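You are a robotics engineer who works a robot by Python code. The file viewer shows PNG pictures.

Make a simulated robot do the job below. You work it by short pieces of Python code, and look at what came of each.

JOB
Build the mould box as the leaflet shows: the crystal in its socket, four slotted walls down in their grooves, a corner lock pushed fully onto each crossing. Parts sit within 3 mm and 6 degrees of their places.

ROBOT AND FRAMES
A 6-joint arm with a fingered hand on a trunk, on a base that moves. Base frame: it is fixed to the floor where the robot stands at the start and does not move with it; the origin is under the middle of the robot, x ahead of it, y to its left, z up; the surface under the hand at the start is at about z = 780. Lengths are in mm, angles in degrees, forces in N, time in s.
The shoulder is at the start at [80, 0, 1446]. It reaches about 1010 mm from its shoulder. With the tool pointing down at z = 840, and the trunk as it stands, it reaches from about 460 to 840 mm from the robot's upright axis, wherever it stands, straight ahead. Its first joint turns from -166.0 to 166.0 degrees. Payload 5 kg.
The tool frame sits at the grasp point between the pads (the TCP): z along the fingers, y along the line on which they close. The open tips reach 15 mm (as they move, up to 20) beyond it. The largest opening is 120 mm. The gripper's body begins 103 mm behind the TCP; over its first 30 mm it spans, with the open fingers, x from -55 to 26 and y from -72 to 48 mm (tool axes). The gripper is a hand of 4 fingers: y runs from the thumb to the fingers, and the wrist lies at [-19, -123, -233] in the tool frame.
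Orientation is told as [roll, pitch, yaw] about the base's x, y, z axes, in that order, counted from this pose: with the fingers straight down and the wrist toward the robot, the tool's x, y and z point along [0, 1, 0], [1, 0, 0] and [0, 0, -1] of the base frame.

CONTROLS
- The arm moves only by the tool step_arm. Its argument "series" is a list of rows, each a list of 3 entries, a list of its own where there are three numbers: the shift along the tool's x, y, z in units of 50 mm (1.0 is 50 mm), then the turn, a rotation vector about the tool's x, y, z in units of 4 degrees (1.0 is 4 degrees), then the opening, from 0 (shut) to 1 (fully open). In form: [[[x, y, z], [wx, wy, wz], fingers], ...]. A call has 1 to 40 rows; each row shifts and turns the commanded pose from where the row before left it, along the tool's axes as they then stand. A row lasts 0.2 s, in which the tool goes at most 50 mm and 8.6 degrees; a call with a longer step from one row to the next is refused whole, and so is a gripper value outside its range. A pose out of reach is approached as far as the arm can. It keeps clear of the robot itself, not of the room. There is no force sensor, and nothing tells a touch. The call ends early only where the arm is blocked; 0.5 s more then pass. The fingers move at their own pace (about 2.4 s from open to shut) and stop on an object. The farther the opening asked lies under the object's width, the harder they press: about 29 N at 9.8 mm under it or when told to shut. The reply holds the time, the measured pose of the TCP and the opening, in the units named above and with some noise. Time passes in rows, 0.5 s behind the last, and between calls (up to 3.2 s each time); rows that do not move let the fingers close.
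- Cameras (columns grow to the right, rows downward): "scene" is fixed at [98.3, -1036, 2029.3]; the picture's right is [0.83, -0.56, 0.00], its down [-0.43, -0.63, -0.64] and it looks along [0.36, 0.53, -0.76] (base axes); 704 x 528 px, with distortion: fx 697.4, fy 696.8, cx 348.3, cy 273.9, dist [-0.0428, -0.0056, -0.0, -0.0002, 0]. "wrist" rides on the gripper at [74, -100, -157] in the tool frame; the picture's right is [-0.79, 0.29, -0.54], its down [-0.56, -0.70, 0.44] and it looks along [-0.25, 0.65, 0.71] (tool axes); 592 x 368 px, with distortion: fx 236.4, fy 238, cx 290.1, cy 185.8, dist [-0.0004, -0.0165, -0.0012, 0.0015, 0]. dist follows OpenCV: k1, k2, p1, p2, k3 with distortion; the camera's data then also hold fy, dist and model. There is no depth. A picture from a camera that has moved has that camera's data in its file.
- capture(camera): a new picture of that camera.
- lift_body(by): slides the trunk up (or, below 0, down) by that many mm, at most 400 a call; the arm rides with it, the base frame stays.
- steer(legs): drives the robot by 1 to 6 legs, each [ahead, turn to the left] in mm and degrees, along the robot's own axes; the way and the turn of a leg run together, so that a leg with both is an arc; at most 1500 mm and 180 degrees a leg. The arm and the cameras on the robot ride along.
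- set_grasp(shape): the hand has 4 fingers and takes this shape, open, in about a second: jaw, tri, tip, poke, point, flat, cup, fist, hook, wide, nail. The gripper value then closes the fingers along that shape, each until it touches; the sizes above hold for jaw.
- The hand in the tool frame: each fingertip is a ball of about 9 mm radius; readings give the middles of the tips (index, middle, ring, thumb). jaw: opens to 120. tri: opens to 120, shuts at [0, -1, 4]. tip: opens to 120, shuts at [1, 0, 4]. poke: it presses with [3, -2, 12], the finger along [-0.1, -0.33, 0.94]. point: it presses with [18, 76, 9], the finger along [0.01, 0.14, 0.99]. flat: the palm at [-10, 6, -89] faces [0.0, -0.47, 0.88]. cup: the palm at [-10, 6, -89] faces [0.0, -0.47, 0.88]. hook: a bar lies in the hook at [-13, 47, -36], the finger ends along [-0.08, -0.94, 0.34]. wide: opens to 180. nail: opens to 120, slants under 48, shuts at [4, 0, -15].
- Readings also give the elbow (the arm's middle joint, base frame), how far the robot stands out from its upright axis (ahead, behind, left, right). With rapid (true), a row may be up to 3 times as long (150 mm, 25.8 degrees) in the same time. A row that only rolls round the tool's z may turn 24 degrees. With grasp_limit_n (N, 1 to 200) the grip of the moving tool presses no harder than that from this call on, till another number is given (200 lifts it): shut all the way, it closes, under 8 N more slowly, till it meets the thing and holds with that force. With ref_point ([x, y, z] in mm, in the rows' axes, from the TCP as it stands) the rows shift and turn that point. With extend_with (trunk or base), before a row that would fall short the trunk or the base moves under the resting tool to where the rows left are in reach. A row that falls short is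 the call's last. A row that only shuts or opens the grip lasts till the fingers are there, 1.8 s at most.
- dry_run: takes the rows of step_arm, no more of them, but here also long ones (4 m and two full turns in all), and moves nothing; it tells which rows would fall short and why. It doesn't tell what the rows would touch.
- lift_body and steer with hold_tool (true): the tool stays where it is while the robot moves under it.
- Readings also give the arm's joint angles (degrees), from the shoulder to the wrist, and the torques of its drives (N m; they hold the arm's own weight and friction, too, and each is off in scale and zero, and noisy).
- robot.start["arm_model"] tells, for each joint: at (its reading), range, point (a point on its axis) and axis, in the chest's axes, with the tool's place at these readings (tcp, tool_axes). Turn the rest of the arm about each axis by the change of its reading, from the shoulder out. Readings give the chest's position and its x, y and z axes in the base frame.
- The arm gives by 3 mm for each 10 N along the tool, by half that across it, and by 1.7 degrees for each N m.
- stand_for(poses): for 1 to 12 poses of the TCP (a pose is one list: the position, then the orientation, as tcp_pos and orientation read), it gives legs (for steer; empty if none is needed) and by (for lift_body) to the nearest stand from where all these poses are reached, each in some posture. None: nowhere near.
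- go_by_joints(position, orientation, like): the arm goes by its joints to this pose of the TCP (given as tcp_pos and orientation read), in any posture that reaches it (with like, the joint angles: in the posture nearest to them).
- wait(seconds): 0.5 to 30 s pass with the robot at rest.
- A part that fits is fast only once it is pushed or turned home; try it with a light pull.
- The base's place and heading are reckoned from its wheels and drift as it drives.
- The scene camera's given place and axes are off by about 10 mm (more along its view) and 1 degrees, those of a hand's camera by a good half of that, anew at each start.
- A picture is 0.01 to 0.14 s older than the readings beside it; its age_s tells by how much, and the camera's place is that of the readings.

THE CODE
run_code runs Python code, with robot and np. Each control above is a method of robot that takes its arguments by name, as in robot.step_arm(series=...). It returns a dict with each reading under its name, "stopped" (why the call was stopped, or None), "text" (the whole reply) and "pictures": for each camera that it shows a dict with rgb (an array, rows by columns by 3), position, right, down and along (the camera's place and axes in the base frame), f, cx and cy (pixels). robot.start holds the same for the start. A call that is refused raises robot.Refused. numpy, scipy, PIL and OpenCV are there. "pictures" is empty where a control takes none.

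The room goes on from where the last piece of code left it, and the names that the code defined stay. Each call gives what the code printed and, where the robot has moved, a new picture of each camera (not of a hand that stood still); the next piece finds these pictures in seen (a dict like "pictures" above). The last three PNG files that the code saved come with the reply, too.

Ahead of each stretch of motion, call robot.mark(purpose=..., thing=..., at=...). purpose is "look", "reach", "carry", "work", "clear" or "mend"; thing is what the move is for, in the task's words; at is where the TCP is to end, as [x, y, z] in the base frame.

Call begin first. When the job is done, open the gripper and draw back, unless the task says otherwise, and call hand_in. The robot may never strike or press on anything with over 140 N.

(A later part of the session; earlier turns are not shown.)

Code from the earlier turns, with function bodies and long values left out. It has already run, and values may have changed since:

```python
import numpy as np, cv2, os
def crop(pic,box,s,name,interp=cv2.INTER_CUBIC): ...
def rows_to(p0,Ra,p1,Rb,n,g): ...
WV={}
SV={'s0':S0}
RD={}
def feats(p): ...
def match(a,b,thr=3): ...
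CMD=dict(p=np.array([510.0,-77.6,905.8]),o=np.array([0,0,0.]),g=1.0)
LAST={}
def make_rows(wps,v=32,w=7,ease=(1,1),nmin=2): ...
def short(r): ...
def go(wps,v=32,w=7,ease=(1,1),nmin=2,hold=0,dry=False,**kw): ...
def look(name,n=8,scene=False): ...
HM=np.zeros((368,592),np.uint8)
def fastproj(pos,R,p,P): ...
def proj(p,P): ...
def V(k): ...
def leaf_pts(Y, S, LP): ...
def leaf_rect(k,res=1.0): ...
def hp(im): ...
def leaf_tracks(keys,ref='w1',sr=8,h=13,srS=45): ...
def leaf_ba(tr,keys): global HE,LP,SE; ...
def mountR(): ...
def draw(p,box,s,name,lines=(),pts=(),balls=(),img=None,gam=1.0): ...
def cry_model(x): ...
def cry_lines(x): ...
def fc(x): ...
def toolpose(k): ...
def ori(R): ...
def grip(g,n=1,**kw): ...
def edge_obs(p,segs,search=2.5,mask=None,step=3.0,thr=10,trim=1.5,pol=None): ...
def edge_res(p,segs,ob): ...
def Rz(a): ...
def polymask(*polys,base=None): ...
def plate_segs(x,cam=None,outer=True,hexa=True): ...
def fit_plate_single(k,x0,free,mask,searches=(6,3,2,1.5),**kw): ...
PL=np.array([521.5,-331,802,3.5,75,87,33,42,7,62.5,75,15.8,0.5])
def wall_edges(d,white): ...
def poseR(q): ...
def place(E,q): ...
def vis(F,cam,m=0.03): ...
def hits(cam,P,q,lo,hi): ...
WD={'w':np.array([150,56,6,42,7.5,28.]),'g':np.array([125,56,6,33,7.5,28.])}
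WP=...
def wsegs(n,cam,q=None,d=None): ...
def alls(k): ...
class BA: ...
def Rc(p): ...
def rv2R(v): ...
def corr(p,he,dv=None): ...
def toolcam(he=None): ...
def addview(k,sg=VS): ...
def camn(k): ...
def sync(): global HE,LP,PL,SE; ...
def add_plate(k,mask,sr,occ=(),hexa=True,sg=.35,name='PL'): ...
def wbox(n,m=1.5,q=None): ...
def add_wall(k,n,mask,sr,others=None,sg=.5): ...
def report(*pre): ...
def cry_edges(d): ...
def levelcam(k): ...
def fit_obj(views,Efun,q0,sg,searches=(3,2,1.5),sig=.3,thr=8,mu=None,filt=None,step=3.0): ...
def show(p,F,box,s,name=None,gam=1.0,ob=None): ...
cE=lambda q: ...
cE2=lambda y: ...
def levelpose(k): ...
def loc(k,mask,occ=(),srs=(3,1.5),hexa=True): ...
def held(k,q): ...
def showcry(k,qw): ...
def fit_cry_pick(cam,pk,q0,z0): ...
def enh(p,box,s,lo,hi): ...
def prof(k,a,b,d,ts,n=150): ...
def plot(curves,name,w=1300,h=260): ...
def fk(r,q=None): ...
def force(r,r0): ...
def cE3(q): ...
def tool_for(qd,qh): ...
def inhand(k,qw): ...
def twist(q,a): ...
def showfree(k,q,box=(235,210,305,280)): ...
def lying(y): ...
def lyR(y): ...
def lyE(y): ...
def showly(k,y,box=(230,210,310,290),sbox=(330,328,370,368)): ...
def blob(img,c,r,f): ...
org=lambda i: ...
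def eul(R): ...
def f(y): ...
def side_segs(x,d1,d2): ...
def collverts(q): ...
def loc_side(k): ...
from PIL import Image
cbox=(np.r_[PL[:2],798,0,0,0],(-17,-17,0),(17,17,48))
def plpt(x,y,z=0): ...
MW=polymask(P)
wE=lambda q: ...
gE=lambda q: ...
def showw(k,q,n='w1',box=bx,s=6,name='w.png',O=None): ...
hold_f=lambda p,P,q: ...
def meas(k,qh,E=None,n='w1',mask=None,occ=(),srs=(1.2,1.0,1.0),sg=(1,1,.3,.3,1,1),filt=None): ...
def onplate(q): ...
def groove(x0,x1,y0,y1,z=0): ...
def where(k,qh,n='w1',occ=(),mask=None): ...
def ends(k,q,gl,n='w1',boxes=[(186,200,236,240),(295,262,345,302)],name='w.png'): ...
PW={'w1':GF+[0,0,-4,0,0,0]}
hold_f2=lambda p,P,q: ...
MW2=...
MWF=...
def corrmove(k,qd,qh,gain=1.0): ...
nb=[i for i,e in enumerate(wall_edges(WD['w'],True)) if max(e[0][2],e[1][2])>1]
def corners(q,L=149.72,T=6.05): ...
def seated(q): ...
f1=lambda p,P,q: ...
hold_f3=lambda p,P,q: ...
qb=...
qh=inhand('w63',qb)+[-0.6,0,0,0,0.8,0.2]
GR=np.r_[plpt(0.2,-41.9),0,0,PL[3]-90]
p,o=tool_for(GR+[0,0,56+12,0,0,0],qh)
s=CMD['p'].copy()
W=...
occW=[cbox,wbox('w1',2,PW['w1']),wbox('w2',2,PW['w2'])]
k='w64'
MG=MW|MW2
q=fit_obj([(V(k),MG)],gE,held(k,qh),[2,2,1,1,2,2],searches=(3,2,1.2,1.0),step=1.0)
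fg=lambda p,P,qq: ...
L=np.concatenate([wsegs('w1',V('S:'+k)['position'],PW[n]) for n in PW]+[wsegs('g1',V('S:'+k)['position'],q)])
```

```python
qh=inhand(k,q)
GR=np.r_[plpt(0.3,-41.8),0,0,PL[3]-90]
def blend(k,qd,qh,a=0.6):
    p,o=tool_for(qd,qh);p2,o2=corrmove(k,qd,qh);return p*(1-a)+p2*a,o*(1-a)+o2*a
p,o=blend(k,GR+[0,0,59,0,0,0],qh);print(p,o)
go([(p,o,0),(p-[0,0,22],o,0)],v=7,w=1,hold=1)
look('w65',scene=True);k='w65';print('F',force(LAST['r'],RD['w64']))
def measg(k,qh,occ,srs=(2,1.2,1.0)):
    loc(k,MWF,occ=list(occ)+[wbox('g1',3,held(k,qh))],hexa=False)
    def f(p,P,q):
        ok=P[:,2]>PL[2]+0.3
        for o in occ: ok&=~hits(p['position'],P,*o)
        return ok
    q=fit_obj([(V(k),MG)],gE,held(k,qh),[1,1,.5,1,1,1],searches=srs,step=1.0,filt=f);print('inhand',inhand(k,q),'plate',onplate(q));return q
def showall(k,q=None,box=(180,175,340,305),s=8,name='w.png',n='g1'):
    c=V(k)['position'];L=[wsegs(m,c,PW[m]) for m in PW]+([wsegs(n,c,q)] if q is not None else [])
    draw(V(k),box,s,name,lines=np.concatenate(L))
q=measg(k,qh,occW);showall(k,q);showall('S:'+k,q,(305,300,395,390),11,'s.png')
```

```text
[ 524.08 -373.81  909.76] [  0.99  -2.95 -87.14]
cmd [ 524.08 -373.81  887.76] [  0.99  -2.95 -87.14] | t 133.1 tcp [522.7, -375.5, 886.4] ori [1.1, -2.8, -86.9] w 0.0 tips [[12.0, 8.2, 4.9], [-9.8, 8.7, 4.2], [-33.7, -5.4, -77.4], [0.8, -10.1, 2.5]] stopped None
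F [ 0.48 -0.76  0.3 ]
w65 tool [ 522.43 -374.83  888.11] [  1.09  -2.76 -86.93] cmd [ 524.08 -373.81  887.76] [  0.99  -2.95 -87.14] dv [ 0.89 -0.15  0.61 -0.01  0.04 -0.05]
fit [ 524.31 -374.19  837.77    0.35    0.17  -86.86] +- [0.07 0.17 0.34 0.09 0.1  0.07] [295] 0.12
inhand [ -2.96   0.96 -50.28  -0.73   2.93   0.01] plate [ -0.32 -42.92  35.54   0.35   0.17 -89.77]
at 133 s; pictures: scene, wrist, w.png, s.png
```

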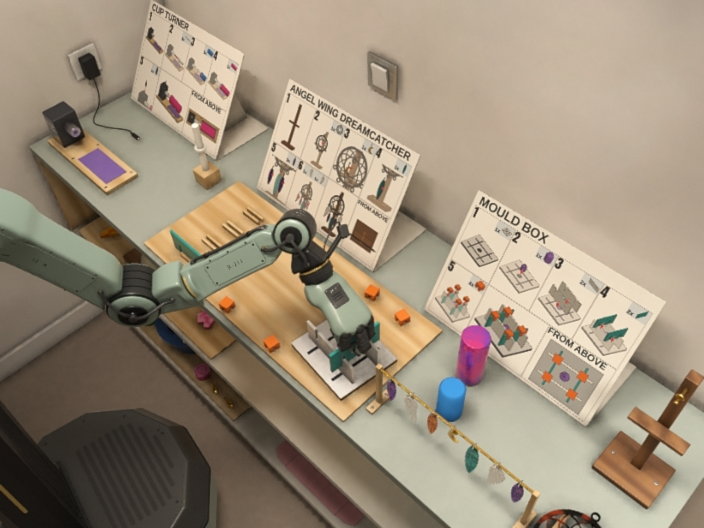

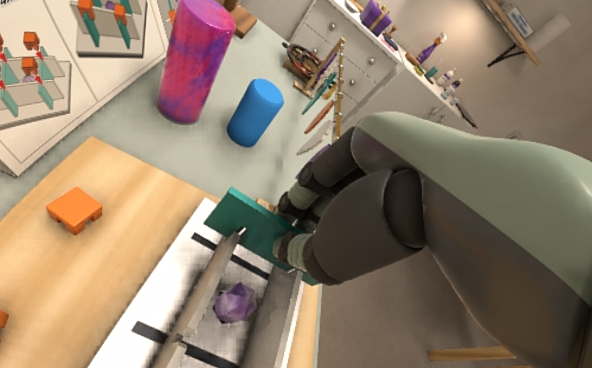

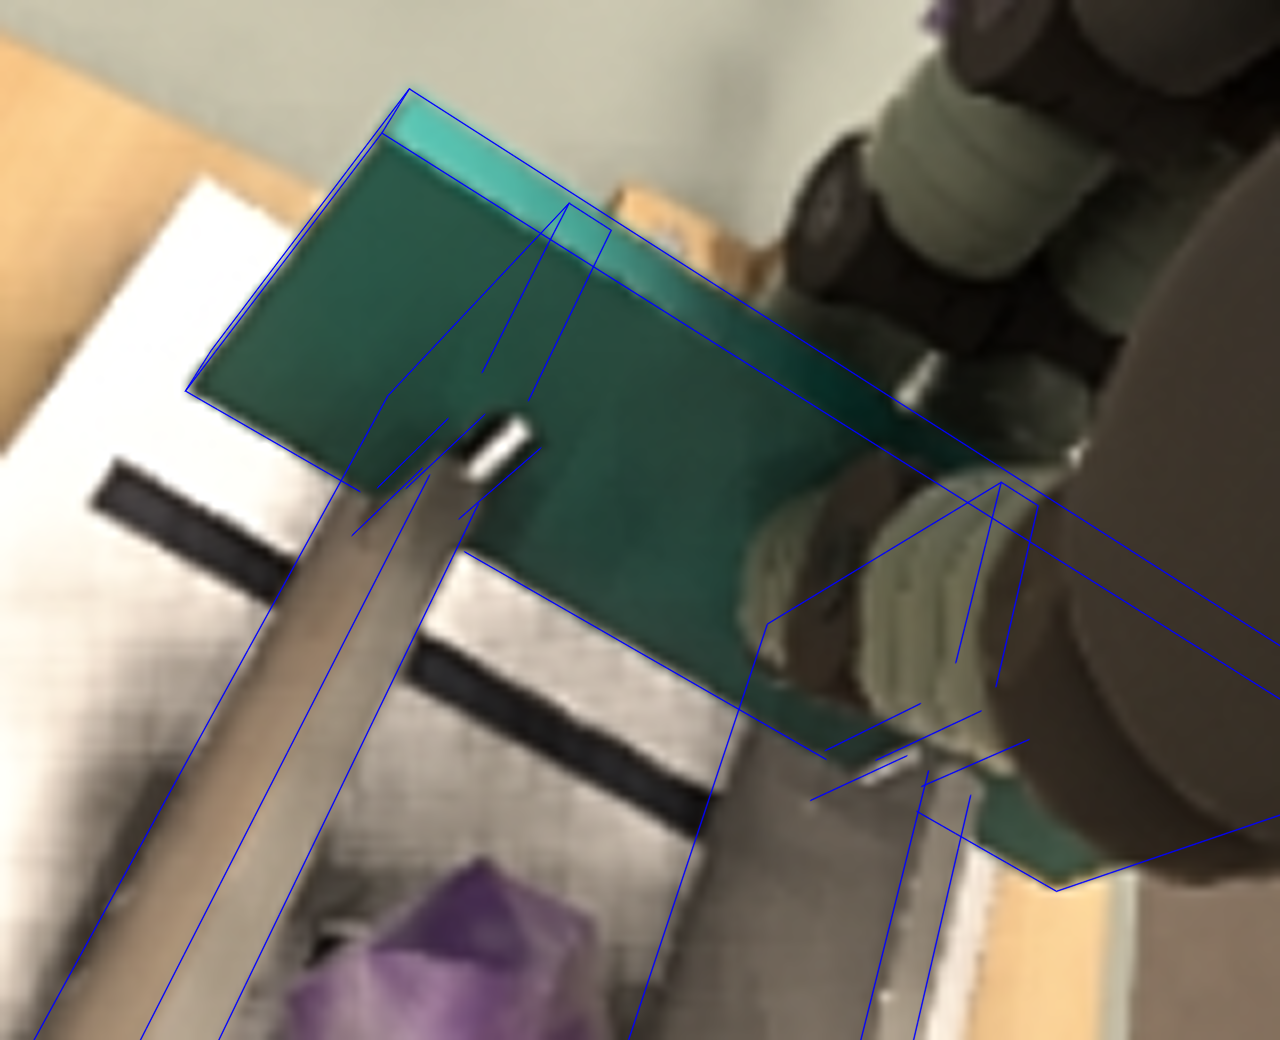

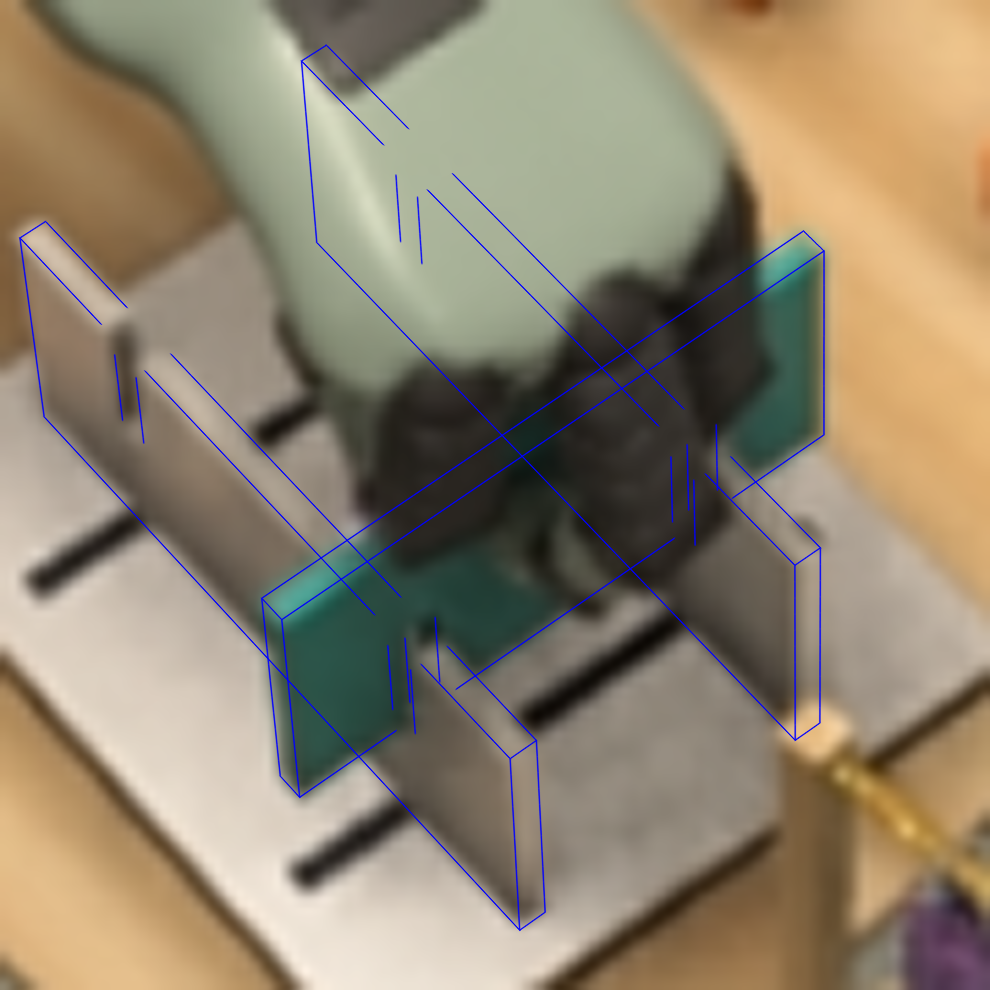

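```python
qh=inhand(k,q)
c=CMD['p'].copy();o=CMD['o']+[-0.3,-0.1,-0.2]
go([(c+[0.6,1.0,-5],o,0),(c+[0.7,1.0,-33],o,0)],v=6,w=1,hold=1)
look('w66',scene=True);k='w66';print('F',force(LAST['r'],RD['w65']))
q=measg(k,qh,occW);showall(k,q);showall('S:'+k,q,(305,300,395,390),11,'s.png')
```

```text
cmd [ 524.78 -372.81  854.76] [  0.69  -3.05 -87.34] | t 135.4 tcp [524.6, -372.8, 855.1] ori [0.8, -3.2, -87.4] w 0.0 tips [[11.9, 9.8, 4.6], [-9.8, 8.7, 4.2], [-33.7, -5.4, -77.4], [0.8, -10.1, 2.5]] stopped None
F [ 1.21 -1.05 -2.47]
w66 tool [ 523.6  -372.88  854.05] [  0.77  -3.16 -87.4 ] cmd [ 524.78 -372.81  854.76] [  0.69  -3.05 -87.34] dv [-0.5  -0.25  0.01 -0.03  0.03 -0.  ]
fit [ 525.46 -371.13  803.88    0.23    1.25  -87.23] +- [0.08 0.24 0.43 0.11 0.13 0.12] [231] 0.16
inhand [ -4.42   1.27 -50.03  -0.53   4.41   0.11] plate [  0.89 -39.92   1.69   0.23   1.25 -90.14]
at 135 s; pictures: scene, wrist, w.png, s.png
```

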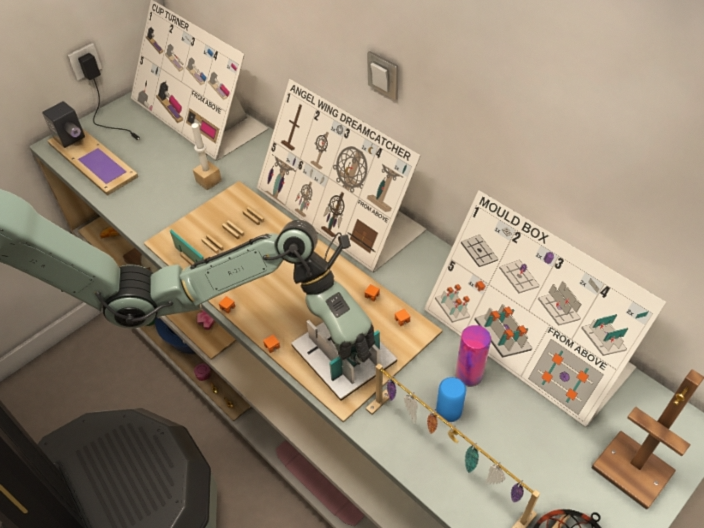

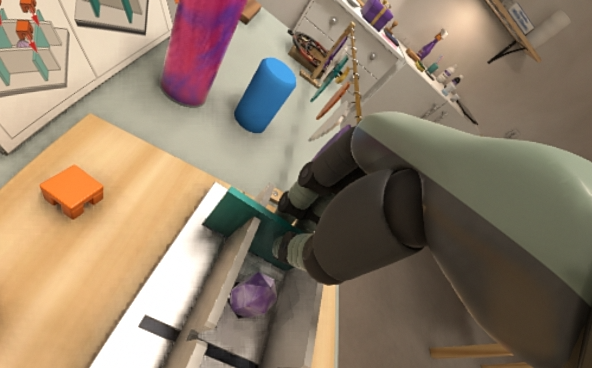

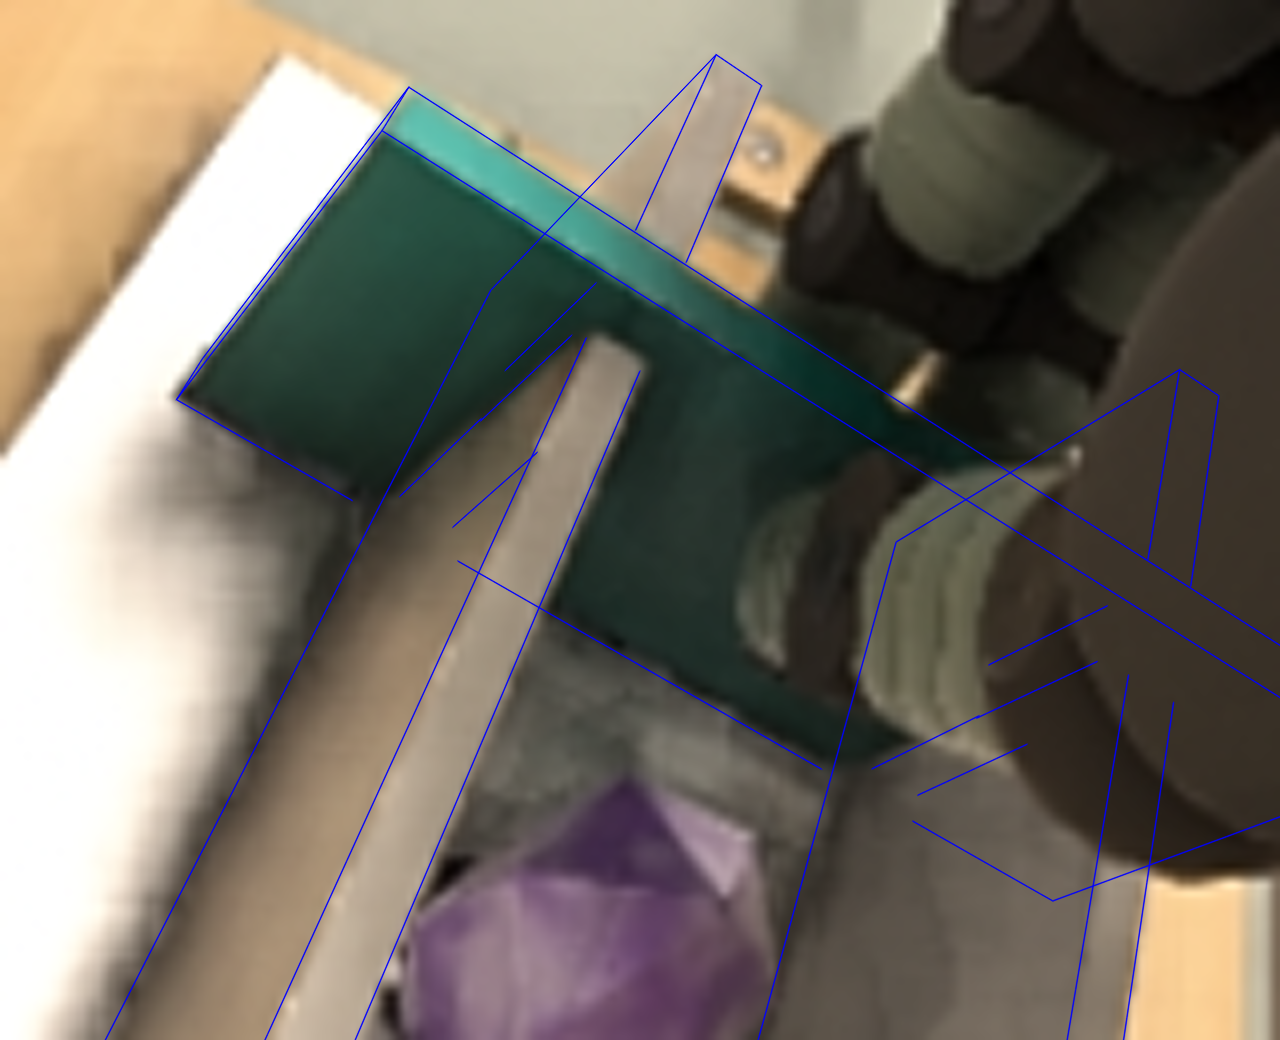

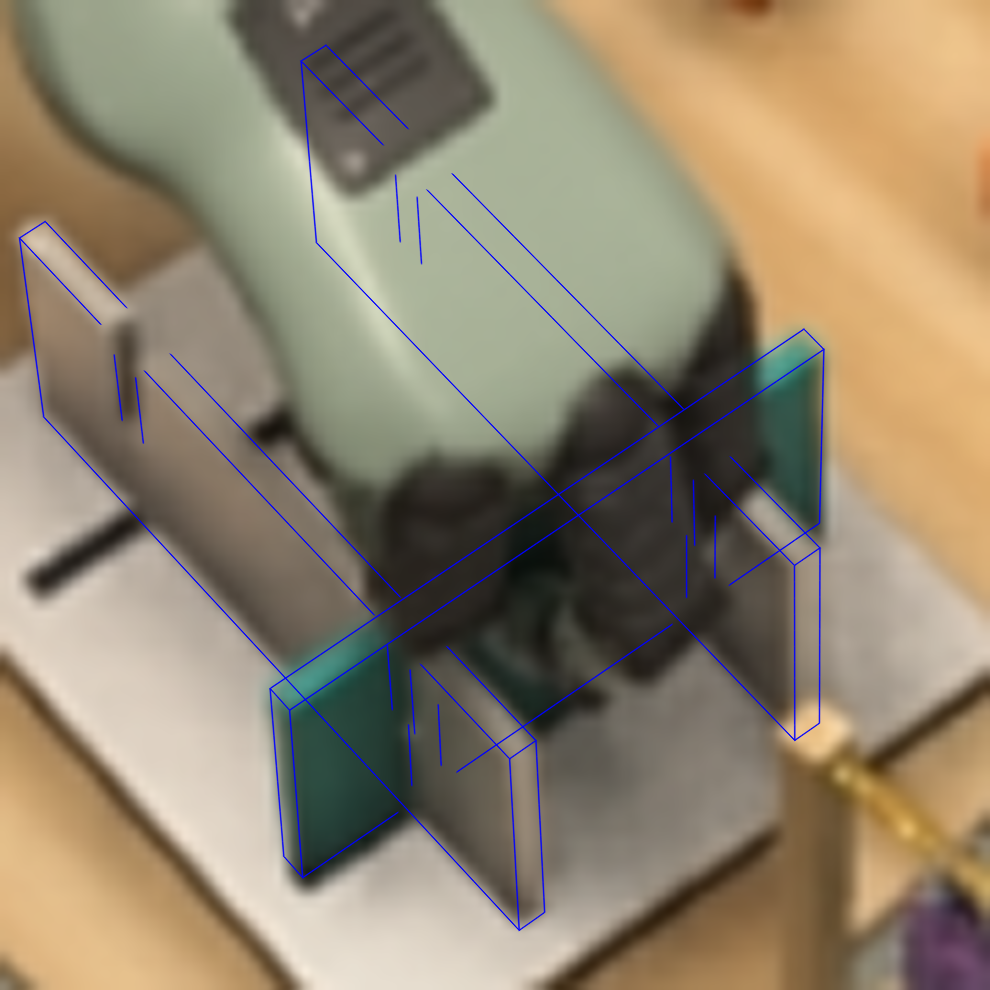

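```python
print(onplate(held(k,qh)))
nbg=[i for i,e in enumerate(wall_edges(WD['g'],False)) if max(e[0][2],e[1][2])>1]
def measg(k,qh,occ,srs=(1.5,1.2,1.0),bottom=False):
    loc(k,MWF,occ=list(occ)+[wbox('g1',3,held(k,qh))],hexa=False)
    def f(p,P,q):
        ok=P[:,2]>PL[2]+5
        for o in occ: ok&=~hits(p['position'],P,*o)
        return ok
    q=fit_obj([(V(k),MG)],gE if bottom else (lambda q:gE(q)[nbg]),held(k,qh),[1,1,.3,.5,1,.5],searches=srs,step=1.0,filt=f);print('inhand',inhand(k,q),'plate',onplate(q));return q
q=measg(k,qh,occW)
glR=groove(-63.5,63.5,-42.11-3.67,-42.11+3.67)
box=(192,200,272,270)
Image.fromarray(np.hstack([draw(V(k),box,9,None,gam=.5),draw(V(k),box,9,None,gam=.5,lines=np.concatenate([wsegs('g1',V(k)['position'],held(k,qh)),glR]))])).save('w.png')
```

```text
[  0.57 -41.39   1.52   0.03  -0.23 -90.26]
w66 tool [ 523.6  -372.87  854.16] [  0.77  -3.16 -87.4 ] cmd [ 524.78 -372.81  854.76] [  0.69  -3.05 -87.34] dv [-0.5  -0.23  0.1  -0.04  0.03 -0.01]
fit [ 525.13 -372.83  803.81   -0.16   -0.35  -87.67] +- [0.08 0.58 0.29 0.11 0.53 0.14] [197] 0.17
inhand [ -2.75   0.86 -50.29  -0.94   2.81  -0.3 ] plate [  0.47 -41.59   1.63  -0.16  -0.35 -90.58]
at 135 s; pictures: w.png
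```

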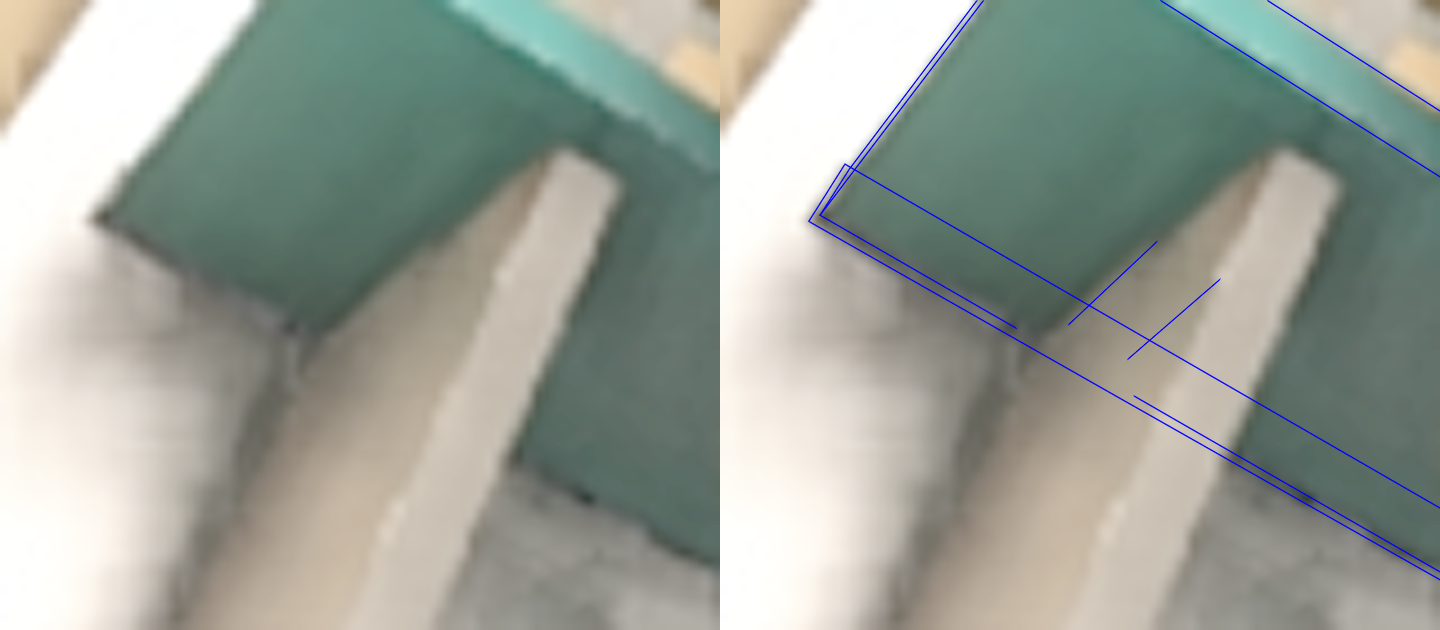

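```python
c=CMD['p'].copy();o=CMD['o']+[0,0,0.3]
go([(c+[-0.3,-0.9,-0.8],o,0),(c+[-0.3,-0.9,-9],o,0)],v=2.6,w=1)
look('w67',scene=True);k='w67';print('F',force(LAST['r'],RD['w66']))
q=measg(k,qh,occW);print(onplate(held(k,qh)));showall(k,q);showall('S:'+k,q,(305,300,395,390),11,'s.png')
```

```text
cmd [ 524.48 -373.71  845.76] [  0.69  -3.05 -87.04] | t 136.8 tcp [523.5, -375.2, 847.9] ori [0.9, -3.3, -86.9] w 0.0 tips [[11.9, 9.8, 4.6], [-9.8, 8.7, 4.2], [-33.7, -5.4, -77.4], [0.8, -10.1, 2.5]] stopped None
F [-1.62  1.79  6.34]
w67 tool [ 523.55 -373.78  848.95] [  0.97  -3.29 -86.91] cmd [ 524.48 -373.71  845.76] [  0.69  -3.05 -87.04] dv [ 0.3  -0.33 -0.29 -0.02 -0.03 -0.03]
fit [ 524.99 -374.21  798.68   -0.26   -0.72  -87.3 ] +- [0.09 0.6  0.29 0.12 0.54 0.14] [165] 0.11
inhand [ -2.38   0.56 -50.24  -1.26   2.57  -0.44] plate [  0.26 -43.01  -3.49  -0.26  -0.72 -90.21]
[  0.66 -42.44  -3.56   0.24  -0.37 -89.76]
at 137 s; pictures: scene, wrist, w.png, s.png
```

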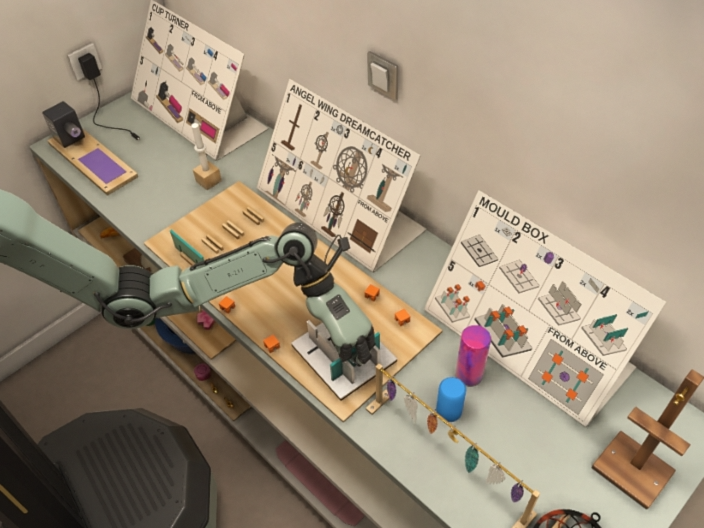

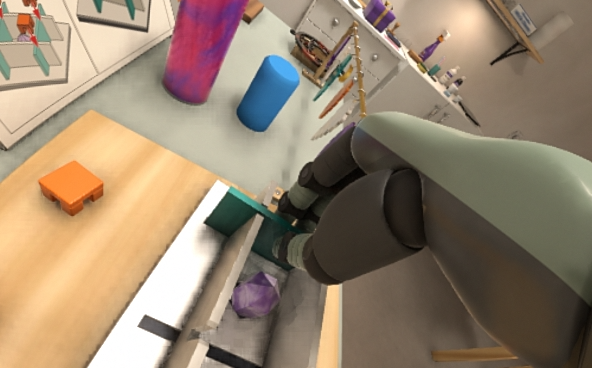

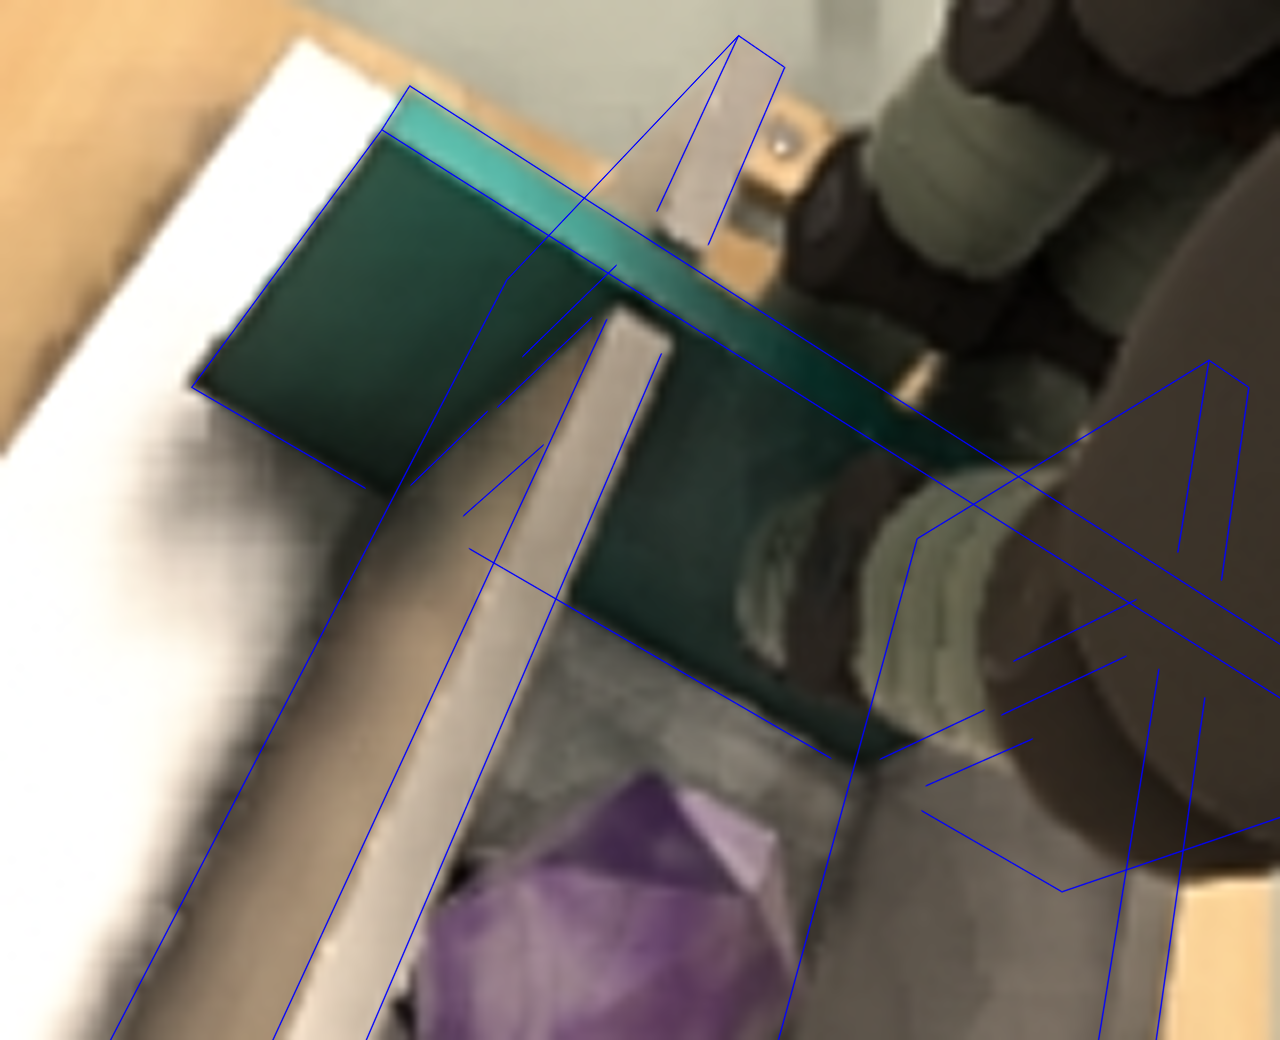

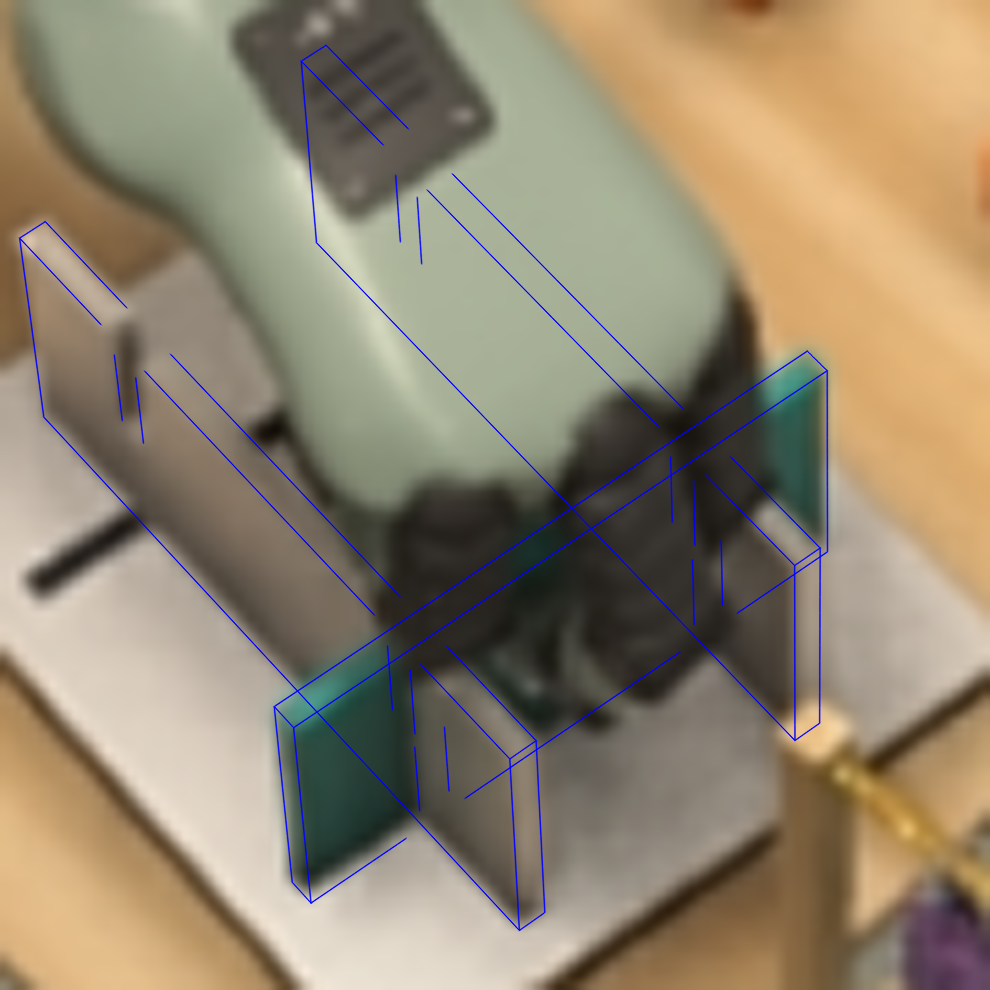

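```python
PW['g1']=np.r_[plpt(0.4,-42.3,-4),0,0,PL[3]-90]
robot.mark(purpose='clear',thing='green slotted wall',at=[524,-372,886])
go([(CMD['p']+[-0.3,0,2.8],CMD['o'],0)],nmin=1,v=5,ease=(0,0))
grip(0.125)
go([(CMD['p']+[0,0,17],CMD['o'],0.14),(CMD['p']+[0,2,38],(0.5,-2.5,-86),0.2)],v=14,ease=(1,0))
look('w68',scene=True);k='w68'
occ3=occW+[wbox('g1',2,PW['g1'])]
loc(k,HM,occ=occ3,hexa=False)
showall(k,None,(160,170,360,350),6);showall('S:'+k,None,(305,300,395,390),11,'s.png')
q=WP['g2'];top=q[:3]+poseR(q)@[0,0,49];tgt=np.array([top[0],top[1],840.]);print(tgt)
W=[((480,-170,920),-42,0.24),((392,65,890),6,0.25),((tgt[0],tgt[1],864),10.5,0.25),(tgt,10.5,0.25)]
go(W,v=36,w=6.5,dry=True)
```

```text
cmd [ 524.18 -373.71  848.56] [  0.69  -3.05 -87.04] | t 137.3 tcp [523.1, -374.9, 848.1] ori [0.9, -3.3, -86.9] w 0.0 tips [[11.9, 9.8, 4.6], [-9.8, 8.7, 4.2], [-33.7, -5.4, -77.4], [0.8, -10.1, 2.5]] stopped None
t 138.8 tcp [522.9, -373.4, 847.8] ori [0.8, -3.2, -86.9] w 16.0 tips [[10.6, 16.6, 5.5], [-11.0, 16.2, 4.7], [-33.4, -8.0, -66.2], [0.6, -18.7, 2.7]] stopped None
cmd [ 524.18 -371.71  886.56] [  0.5  -2.5 -86. ] | t 140.0 tcp [522.3, -371.1, 885.8] ori [0.7, -2.5, -85.9] w 22.8 tips [[11.0, 20.5, 4.8], [-10.8, 20.7, 5.1], [-33.4, -8.0, -66.2], [0.2, -21.5, 2.5]] stopped None
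w68 tool [ 521.67 -370.96  885.37] [  0.69  -2.43 -85.84] cmd [ 524.18 -371.71  886.56] [  0.5  -2.5 -86. ] dv [-0.24 -0.27 -0.3   0.03  0.08  0.07]
[381.54 104.92 840.  ]
every row is in reach
fingertips at the last pose, as now bent (base frame): [[399.0, 119.0, 835.0], [403.0, 98.0, 835.0], [378.0, 71.0, 906.0], [358.0, 101.0, 837.0]]
at 140 s; pictures: scene, wrist, w.png, s.png
```

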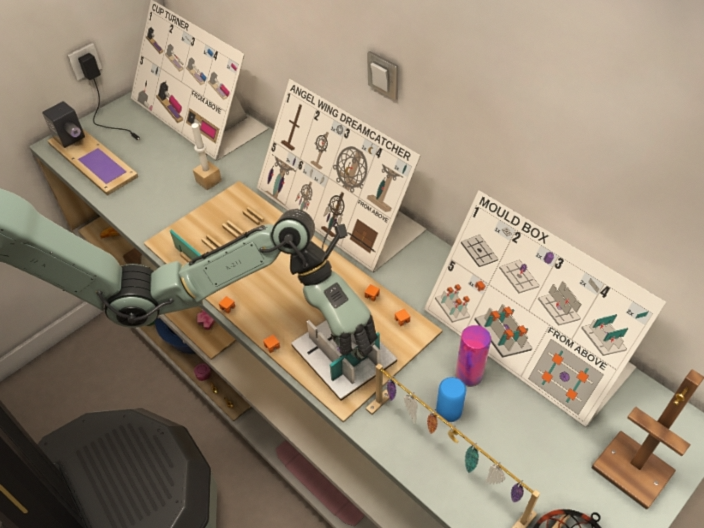

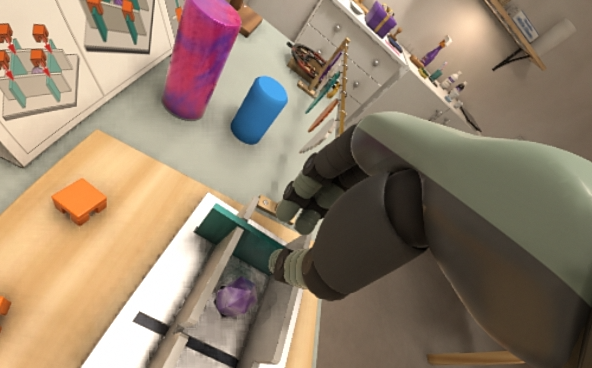

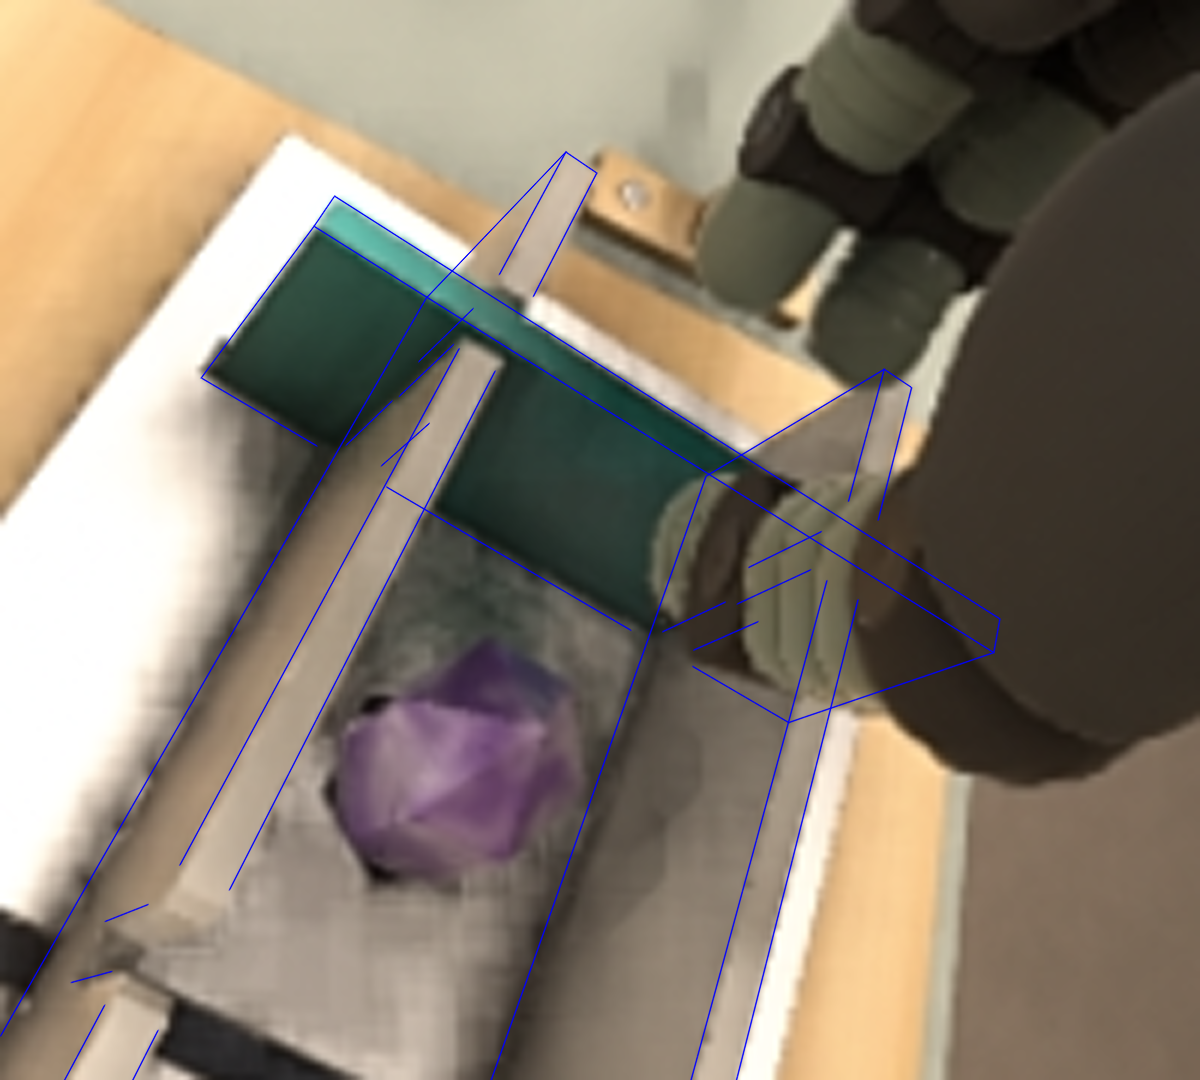

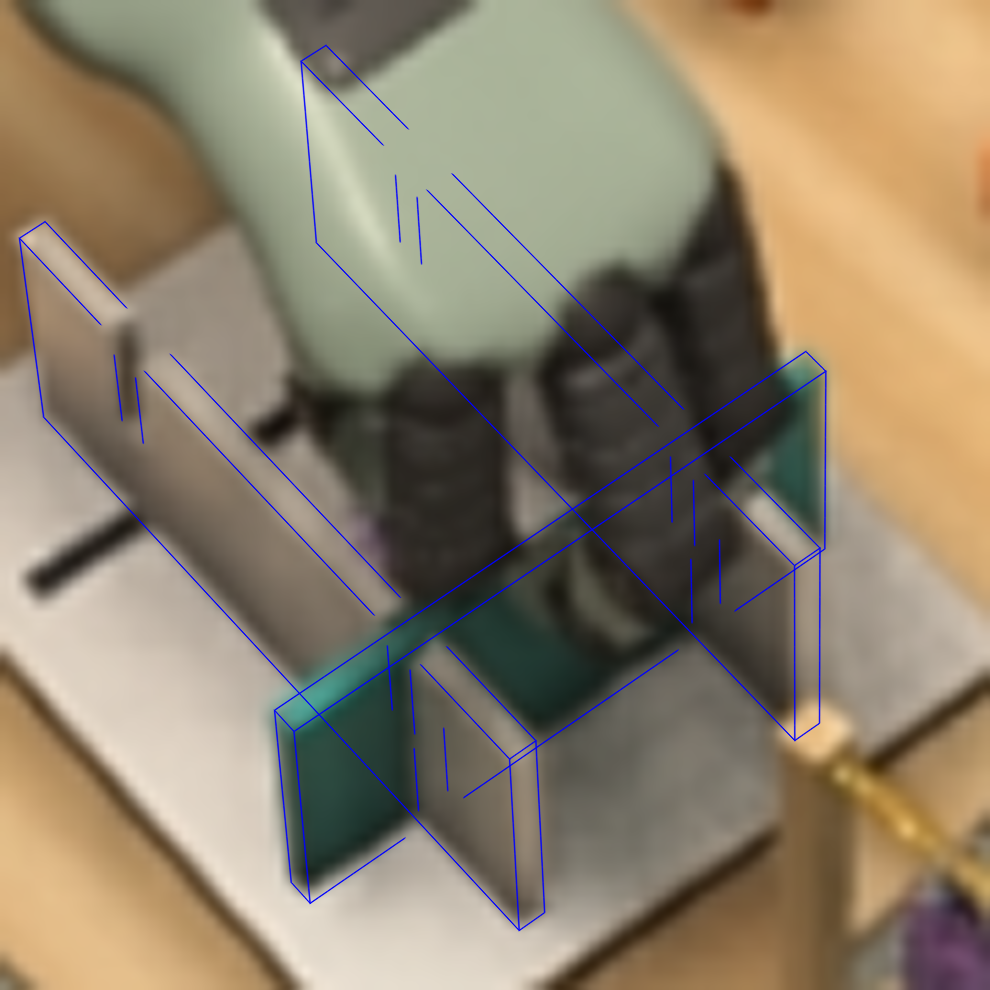

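```python
CMD['p']=CMD['p']+[-1.3,0,0]
robot.mark(purpose='reach',thing='green slotted wall',at=tgt.round(1).tolist())
go(W,v=36,w=6.5)
look('w69');k='w69'
print(inhand(k,WP['g2']))
hold_f4=lambda p,P,q:~hits(p['position'],P,WP['g2'],(-14,-33,-1),(14,33,9))
qa=fit_obj([(V(k),HM)],gE,WP['g2'],[2,2,2,1,1,1],searches=(2.5,1.5,1.0),step=1.0,filt=hold_f4);qi=inhand(k,qa);print(qi)
showw(k,qa,'g1')
xc=qi[0]+48*np.sin(np.radians(qi[4]));print('x at contact',xc)
if abs(xc)<2.3 and abs(qi[1])<3:
    grip(0.0,grasp_limit_n=25);look('w70')
    qb=fit_obj([(V('w70'),MG)],gE,held('w70',np.r_[qi[:4],2.0,qi[5]]),[1,1,1,1,1,1],searches=(2.5,1.5,1.0,1.0),step=1.0,filt=hold_f4);print('w70',inhand('w70',qb));showw('w70',qb,'g1',name='w2.png')
```

```text
cmd [381.54 104.92 840.  ] [ 0.   0.  10.5] | t 144.4 tcp [380.8, 103.4, 840.5] ori [0.0, 0.1, 10.6] w 28.4 tips [[11.6, 23.7, 5.5], [-11.4, 24.2, 5.3], [-33.4, -8.0, -66.2], [1.4, -25.6, 3.4]] stopped None
[ -1.43   2.47 -51.15  -0.12   1.44   0.05]
fit [381.35 103.92 788.76  -0.15  -0.23   9.77] +- [0.25 0.07 0.47 0.1  0.13 0.15] [207] 0.09
[ -0.45   1.54 -50.44  -0.26  -0.39  -0.82]
x at contact -0.7707176875985188
t 146.3 tcp [381.1, 103.1, 840.7] ori [0.0, 0.0, 10.5] w 1.2 tips [[12.3, 6.8, 4.8], [-10.4, 7.7, 4.1], [-33.2, -7.9, -72.4], [-0.3, -11.8, 3.3]] stopped None
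fit [380.73 104.09 789.23   0.06   1.78   9.78] +- [0.17 0.06 0.37 0.1  0.19 0.07] [150] 0.15
w70 [ -1.37   2.16 -50.08  -0.06   1.76  -0.76]
at 146 s; pictures: scene, wrist, w.png, w2.png
```

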